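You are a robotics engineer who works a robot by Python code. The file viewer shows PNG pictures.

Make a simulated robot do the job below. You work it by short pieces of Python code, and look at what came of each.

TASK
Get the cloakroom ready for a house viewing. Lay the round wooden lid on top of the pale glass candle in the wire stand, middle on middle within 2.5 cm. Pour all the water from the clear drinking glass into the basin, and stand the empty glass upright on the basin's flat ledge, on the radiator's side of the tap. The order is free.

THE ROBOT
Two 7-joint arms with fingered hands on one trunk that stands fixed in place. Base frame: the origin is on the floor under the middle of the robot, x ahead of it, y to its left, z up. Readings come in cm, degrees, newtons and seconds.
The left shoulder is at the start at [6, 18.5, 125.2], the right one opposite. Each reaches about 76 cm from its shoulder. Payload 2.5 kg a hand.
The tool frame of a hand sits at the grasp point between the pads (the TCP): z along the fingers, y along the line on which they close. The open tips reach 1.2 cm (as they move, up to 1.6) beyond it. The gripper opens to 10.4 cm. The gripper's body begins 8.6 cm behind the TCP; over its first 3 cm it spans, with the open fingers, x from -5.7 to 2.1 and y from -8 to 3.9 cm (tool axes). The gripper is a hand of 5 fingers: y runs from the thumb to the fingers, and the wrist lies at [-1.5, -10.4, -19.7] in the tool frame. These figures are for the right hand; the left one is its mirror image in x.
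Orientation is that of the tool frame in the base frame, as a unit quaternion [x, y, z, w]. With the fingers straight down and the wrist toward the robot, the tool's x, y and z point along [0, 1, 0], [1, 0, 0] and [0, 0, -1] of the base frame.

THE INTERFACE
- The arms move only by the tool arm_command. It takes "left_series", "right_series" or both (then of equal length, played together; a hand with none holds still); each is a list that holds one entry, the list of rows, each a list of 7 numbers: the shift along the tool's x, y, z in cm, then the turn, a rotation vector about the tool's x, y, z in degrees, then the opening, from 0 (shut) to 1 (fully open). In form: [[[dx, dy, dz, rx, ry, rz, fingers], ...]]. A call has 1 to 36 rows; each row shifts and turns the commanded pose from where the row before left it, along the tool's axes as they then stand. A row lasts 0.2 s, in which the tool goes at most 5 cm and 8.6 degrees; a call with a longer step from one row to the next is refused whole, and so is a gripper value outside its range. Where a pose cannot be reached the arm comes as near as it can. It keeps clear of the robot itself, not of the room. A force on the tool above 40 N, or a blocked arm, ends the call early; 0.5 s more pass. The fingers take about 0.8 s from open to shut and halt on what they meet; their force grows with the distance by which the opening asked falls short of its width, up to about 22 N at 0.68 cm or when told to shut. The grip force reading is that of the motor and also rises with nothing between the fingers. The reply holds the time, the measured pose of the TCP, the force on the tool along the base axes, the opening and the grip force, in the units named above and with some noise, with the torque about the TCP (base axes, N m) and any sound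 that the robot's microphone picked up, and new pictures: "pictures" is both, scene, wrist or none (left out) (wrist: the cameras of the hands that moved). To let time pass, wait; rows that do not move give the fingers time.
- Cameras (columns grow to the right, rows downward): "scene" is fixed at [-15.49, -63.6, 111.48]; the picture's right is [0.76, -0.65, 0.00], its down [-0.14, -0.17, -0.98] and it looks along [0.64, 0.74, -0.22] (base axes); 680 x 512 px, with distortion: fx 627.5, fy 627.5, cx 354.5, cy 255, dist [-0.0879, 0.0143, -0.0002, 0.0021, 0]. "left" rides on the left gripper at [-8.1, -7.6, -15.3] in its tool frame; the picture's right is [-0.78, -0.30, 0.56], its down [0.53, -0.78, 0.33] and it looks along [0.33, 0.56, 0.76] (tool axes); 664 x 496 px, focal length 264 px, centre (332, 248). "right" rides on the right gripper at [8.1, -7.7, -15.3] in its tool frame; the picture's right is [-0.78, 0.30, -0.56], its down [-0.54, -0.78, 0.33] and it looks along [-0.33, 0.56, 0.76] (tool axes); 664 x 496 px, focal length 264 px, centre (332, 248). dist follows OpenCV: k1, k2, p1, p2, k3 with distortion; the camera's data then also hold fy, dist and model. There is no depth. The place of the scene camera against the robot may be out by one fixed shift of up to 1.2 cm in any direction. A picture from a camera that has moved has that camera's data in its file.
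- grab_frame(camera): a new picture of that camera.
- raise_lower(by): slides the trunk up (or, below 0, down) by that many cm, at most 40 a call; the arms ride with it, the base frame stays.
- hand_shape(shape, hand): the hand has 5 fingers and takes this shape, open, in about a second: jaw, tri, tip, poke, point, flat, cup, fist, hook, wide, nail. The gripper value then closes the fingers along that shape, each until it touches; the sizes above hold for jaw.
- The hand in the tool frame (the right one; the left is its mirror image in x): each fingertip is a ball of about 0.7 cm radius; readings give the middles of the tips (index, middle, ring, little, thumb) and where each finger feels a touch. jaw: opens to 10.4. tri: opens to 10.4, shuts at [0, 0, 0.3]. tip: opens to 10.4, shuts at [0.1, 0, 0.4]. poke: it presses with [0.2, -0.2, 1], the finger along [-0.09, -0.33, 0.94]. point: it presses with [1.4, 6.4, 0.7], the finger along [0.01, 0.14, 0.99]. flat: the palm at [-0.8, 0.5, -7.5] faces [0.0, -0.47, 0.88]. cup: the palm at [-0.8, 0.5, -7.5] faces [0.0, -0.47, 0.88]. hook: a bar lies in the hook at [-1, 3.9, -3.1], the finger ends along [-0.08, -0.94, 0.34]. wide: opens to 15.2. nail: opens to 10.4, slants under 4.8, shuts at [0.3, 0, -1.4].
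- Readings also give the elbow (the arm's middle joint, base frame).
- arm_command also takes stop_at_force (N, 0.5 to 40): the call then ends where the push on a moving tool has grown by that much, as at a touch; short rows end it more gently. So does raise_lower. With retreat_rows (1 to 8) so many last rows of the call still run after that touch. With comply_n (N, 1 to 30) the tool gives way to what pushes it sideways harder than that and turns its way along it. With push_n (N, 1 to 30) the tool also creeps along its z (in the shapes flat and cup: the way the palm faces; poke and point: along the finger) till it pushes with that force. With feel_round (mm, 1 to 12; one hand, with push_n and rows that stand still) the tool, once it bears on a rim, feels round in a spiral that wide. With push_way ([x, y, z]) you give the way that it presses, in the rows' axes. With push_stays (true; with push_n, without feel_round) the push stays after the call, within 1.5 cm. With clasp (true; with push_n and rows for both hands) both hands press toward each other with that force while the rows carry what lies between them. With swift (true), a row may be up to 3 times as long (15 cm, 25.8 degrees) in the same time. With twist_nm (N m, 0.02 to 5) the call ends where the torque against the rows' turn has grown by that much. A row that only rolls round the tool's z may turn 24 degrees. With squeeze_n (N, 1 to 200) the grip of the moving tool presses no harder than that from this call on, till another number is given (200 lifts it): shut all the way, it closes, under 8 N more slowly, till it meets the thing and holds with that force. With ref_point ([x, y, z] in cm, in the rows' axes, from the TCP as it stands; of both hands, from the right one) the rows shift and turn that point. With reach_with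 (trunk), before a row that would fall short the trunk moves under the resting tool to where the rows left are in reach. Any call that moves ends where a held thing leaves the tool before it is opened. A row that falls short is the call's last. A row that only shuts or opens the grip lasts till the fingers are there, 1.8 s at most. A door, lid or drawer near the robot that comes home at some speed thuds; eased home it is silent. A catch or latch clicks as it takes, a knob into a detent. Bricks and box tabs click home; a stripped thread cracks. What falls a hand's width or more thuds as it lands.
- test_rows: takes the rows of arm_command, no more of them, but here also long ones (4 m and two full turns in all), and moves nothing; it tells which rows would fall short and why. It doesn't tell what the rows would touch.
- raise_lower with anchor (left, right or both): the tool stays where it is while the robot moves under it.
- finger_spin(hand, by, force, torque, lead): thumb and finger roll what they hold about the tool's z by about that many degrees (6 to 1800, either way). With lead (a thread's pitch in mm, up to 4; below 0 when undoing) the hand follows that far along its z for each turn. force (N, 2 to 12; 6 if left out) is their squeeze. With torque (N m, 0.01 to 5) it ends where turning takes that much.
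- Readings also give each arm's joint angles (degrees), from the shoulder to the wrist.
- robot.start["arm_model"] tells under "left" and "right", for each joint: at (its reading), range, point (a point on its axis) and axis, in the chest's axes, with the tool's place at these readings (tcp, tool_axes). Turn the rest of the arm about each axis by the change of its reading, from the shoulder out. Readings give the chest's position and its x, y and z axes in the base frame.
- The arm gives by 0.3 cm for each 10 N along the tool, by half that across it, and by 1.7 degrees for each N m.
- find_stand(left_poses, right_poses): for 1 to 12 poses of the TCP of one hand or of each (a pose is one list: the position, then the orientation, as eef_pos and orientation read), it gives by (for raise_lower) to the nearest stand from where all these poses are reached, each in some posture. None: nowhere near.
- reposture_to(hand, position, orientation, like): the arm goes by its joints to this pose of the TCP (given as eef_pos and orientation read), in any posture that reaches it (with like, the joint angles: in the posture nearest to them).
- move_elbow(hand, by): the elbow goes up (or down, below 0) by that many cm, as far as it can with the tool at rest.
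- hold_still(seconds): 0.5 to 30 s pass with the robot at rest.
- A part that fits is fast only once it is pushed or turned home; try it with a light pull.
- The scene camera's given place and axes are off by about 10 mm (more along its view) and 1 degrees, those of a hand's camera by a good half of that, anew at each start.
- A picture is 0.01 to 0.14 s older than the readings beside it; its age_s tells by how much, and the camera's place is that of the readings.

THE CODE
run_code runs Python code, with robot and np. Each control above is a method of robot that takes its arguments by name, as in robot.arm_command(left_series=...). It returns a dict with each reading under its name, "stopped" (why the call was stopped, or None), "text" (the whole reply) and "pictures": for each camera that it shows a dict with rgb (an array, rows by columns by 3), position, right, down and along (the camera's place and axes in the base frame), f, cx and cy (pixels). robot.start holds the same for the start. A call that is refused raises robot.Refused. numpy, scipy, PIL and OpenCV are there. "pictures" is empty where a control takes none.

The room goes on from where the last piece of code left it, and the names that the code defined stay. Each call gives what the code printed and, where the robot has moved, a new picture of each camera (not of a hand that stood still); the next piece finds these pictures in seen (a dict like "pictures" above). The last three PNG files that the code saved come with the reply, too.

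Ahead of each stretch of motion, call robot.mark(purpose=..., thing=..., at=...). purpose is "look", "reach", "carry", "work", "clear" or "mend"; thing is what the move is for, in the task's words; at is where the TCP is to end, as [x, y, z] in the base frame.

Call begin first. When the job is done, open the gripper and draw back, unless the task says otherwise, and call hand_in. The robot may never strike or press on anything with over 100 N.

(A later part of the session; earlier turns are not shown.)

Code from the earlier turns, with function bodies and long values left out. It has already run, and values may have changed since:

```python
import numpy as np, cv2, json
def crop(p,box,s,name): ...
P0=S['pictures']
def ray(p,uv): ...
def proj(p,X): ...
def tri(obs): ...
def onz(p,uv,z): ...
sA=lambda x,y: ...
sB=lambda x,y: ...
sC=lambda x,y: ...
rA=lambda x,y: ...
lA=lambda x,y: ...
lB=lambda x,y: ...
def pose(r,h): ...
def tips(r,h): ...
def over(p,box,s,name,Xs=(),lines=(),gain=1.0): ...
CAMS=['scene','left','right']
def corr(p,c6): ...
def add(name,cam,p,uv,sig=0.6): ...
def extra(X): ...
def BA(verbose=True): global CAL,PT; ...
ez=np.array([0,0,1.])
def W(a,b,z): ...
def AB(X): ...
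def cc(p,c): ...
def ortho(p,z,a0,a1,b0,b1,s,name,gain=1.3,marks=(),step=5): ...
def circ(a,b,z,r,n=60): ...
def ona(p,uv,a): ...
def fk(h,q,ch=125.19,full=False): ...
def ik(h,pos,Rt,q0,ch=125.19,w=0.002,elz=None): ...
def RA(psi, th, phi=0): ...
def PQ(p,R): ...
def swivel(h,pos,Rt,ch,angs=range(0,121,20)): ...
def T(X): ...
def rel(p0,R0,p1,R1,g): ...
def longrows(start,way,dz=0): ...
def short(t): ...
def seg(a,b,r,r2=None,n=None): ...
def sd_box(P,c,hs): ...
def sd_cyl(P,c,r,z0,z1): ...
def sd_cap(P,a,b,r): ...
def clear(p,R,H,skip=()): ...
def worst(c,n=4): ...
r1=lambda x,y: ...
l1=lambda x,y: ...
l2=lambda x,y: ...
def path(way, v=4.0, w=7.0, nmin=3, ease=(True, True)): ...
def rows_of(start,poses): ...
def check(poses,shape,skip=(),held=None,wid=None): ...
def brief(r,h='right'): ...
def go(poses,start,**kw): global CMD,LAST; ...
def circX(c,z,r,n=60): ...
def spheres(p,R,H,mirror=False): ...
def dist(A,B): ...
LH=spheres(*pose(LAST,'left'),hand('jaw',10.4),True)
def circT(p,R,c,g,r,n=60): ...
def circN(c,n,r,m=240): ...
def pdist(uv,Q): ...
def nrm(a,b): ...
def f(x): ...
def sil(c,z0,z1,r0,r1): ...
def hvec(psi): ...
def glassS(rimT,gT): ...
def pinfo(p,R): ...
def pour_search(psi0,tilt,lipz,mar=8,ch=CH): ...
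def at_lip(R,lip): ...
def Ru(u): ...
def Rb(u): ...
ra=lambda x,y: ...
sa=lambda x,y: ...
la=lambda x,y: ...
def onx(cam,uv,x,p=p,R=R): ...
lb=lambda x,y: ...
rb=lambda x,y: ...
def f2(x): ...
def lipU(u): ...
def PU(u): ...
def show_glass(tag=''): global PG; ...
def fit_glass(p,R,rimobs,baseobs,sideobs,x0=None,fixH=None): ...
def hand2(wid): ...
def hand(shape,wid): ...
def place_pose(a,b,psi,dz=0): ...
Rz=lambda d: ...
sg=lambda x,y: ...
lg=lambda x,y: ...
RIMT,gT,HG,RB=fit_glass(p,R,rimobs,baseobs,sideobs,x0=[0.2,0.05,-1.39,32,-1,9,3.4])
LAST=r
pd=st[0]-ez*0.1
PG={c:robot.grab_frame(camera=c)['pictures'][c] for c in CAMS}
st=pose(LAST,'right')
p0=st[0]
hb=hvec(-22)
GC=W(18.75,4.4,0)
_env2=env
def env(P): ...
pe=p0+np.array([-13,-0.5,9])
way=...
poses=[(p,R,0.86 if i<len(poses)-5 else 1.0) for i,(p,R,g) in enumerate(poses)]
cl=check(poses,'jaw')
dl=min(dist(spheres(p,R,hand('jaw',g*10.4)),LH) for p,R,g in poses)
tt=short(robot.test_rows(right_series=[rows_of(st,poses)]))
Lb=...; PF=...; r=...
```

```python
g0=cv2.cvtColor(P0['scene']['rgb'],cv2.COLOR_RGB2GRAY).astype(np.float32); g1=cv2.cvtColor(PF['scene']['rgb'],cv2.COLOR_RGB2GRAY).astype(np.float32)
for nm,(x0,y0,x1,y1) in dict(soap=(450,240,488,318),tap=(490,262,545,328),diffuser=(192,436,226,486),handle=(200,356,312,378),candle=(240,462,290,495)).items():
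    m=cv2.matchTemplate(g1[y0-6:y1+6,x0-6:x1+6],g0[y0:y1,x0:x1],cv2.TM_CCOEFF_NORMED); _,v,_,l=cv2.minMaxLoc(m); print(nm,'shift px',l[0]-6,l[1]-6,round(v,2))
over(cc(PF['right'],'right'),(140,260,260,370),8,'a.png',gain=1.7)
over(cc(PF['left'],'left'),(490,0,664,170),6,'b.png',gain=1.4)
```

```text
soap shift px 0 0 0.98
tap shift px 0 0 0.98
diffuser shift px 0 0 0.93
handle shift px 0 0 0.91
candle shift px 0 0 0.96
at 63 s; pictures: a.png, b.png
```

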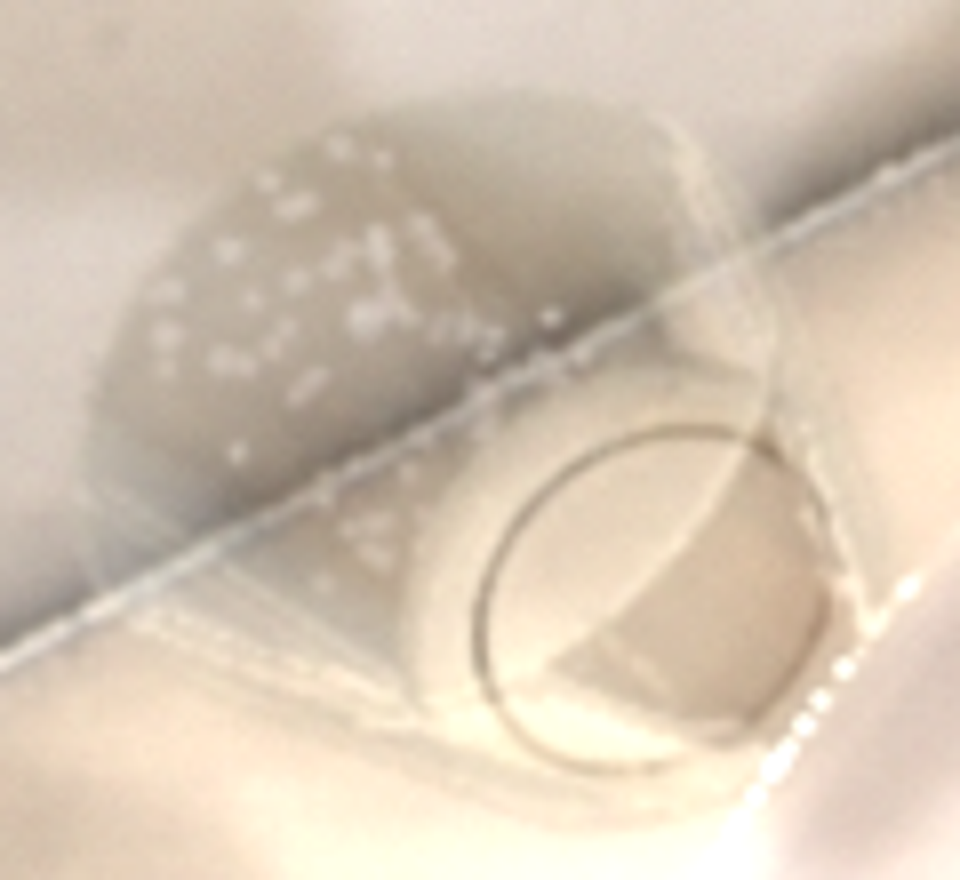

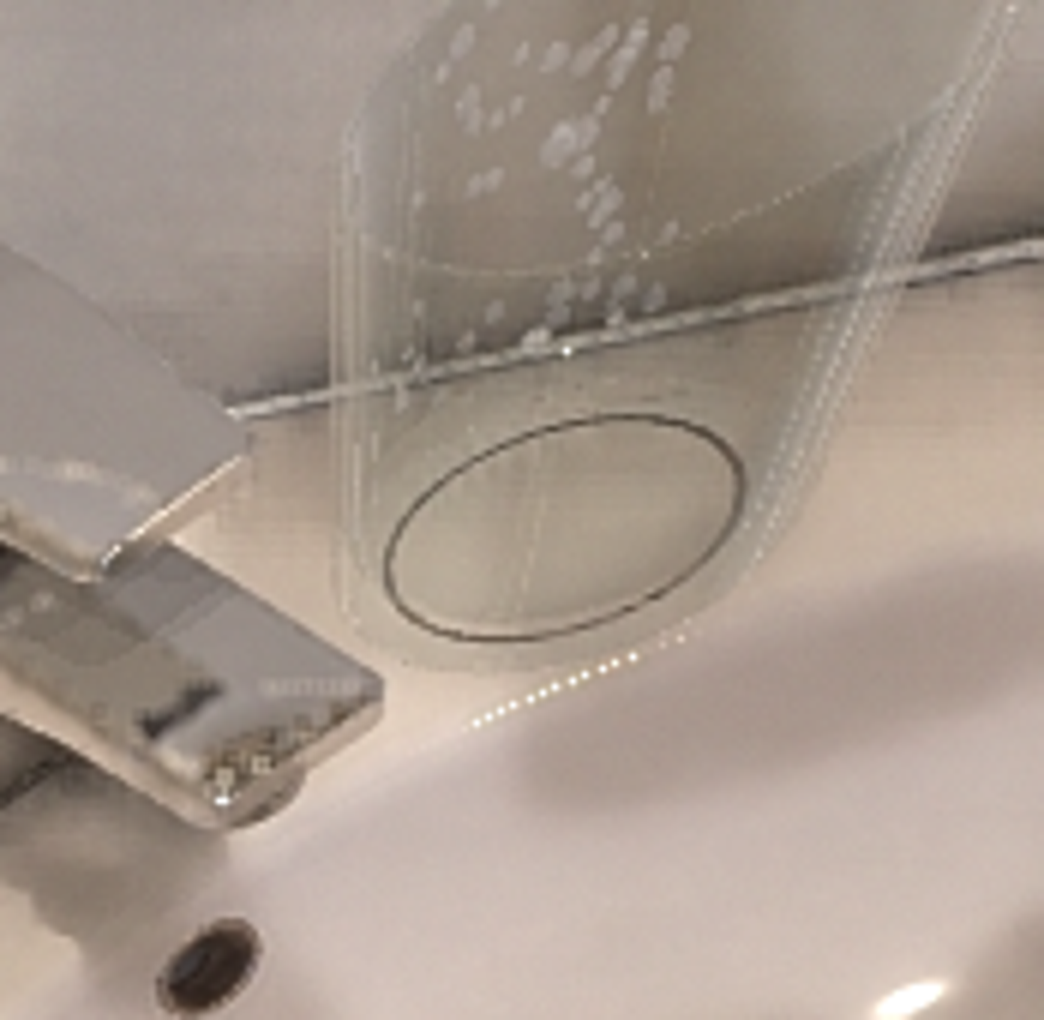

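Request:
hand_in()

```text
Handed in.
```

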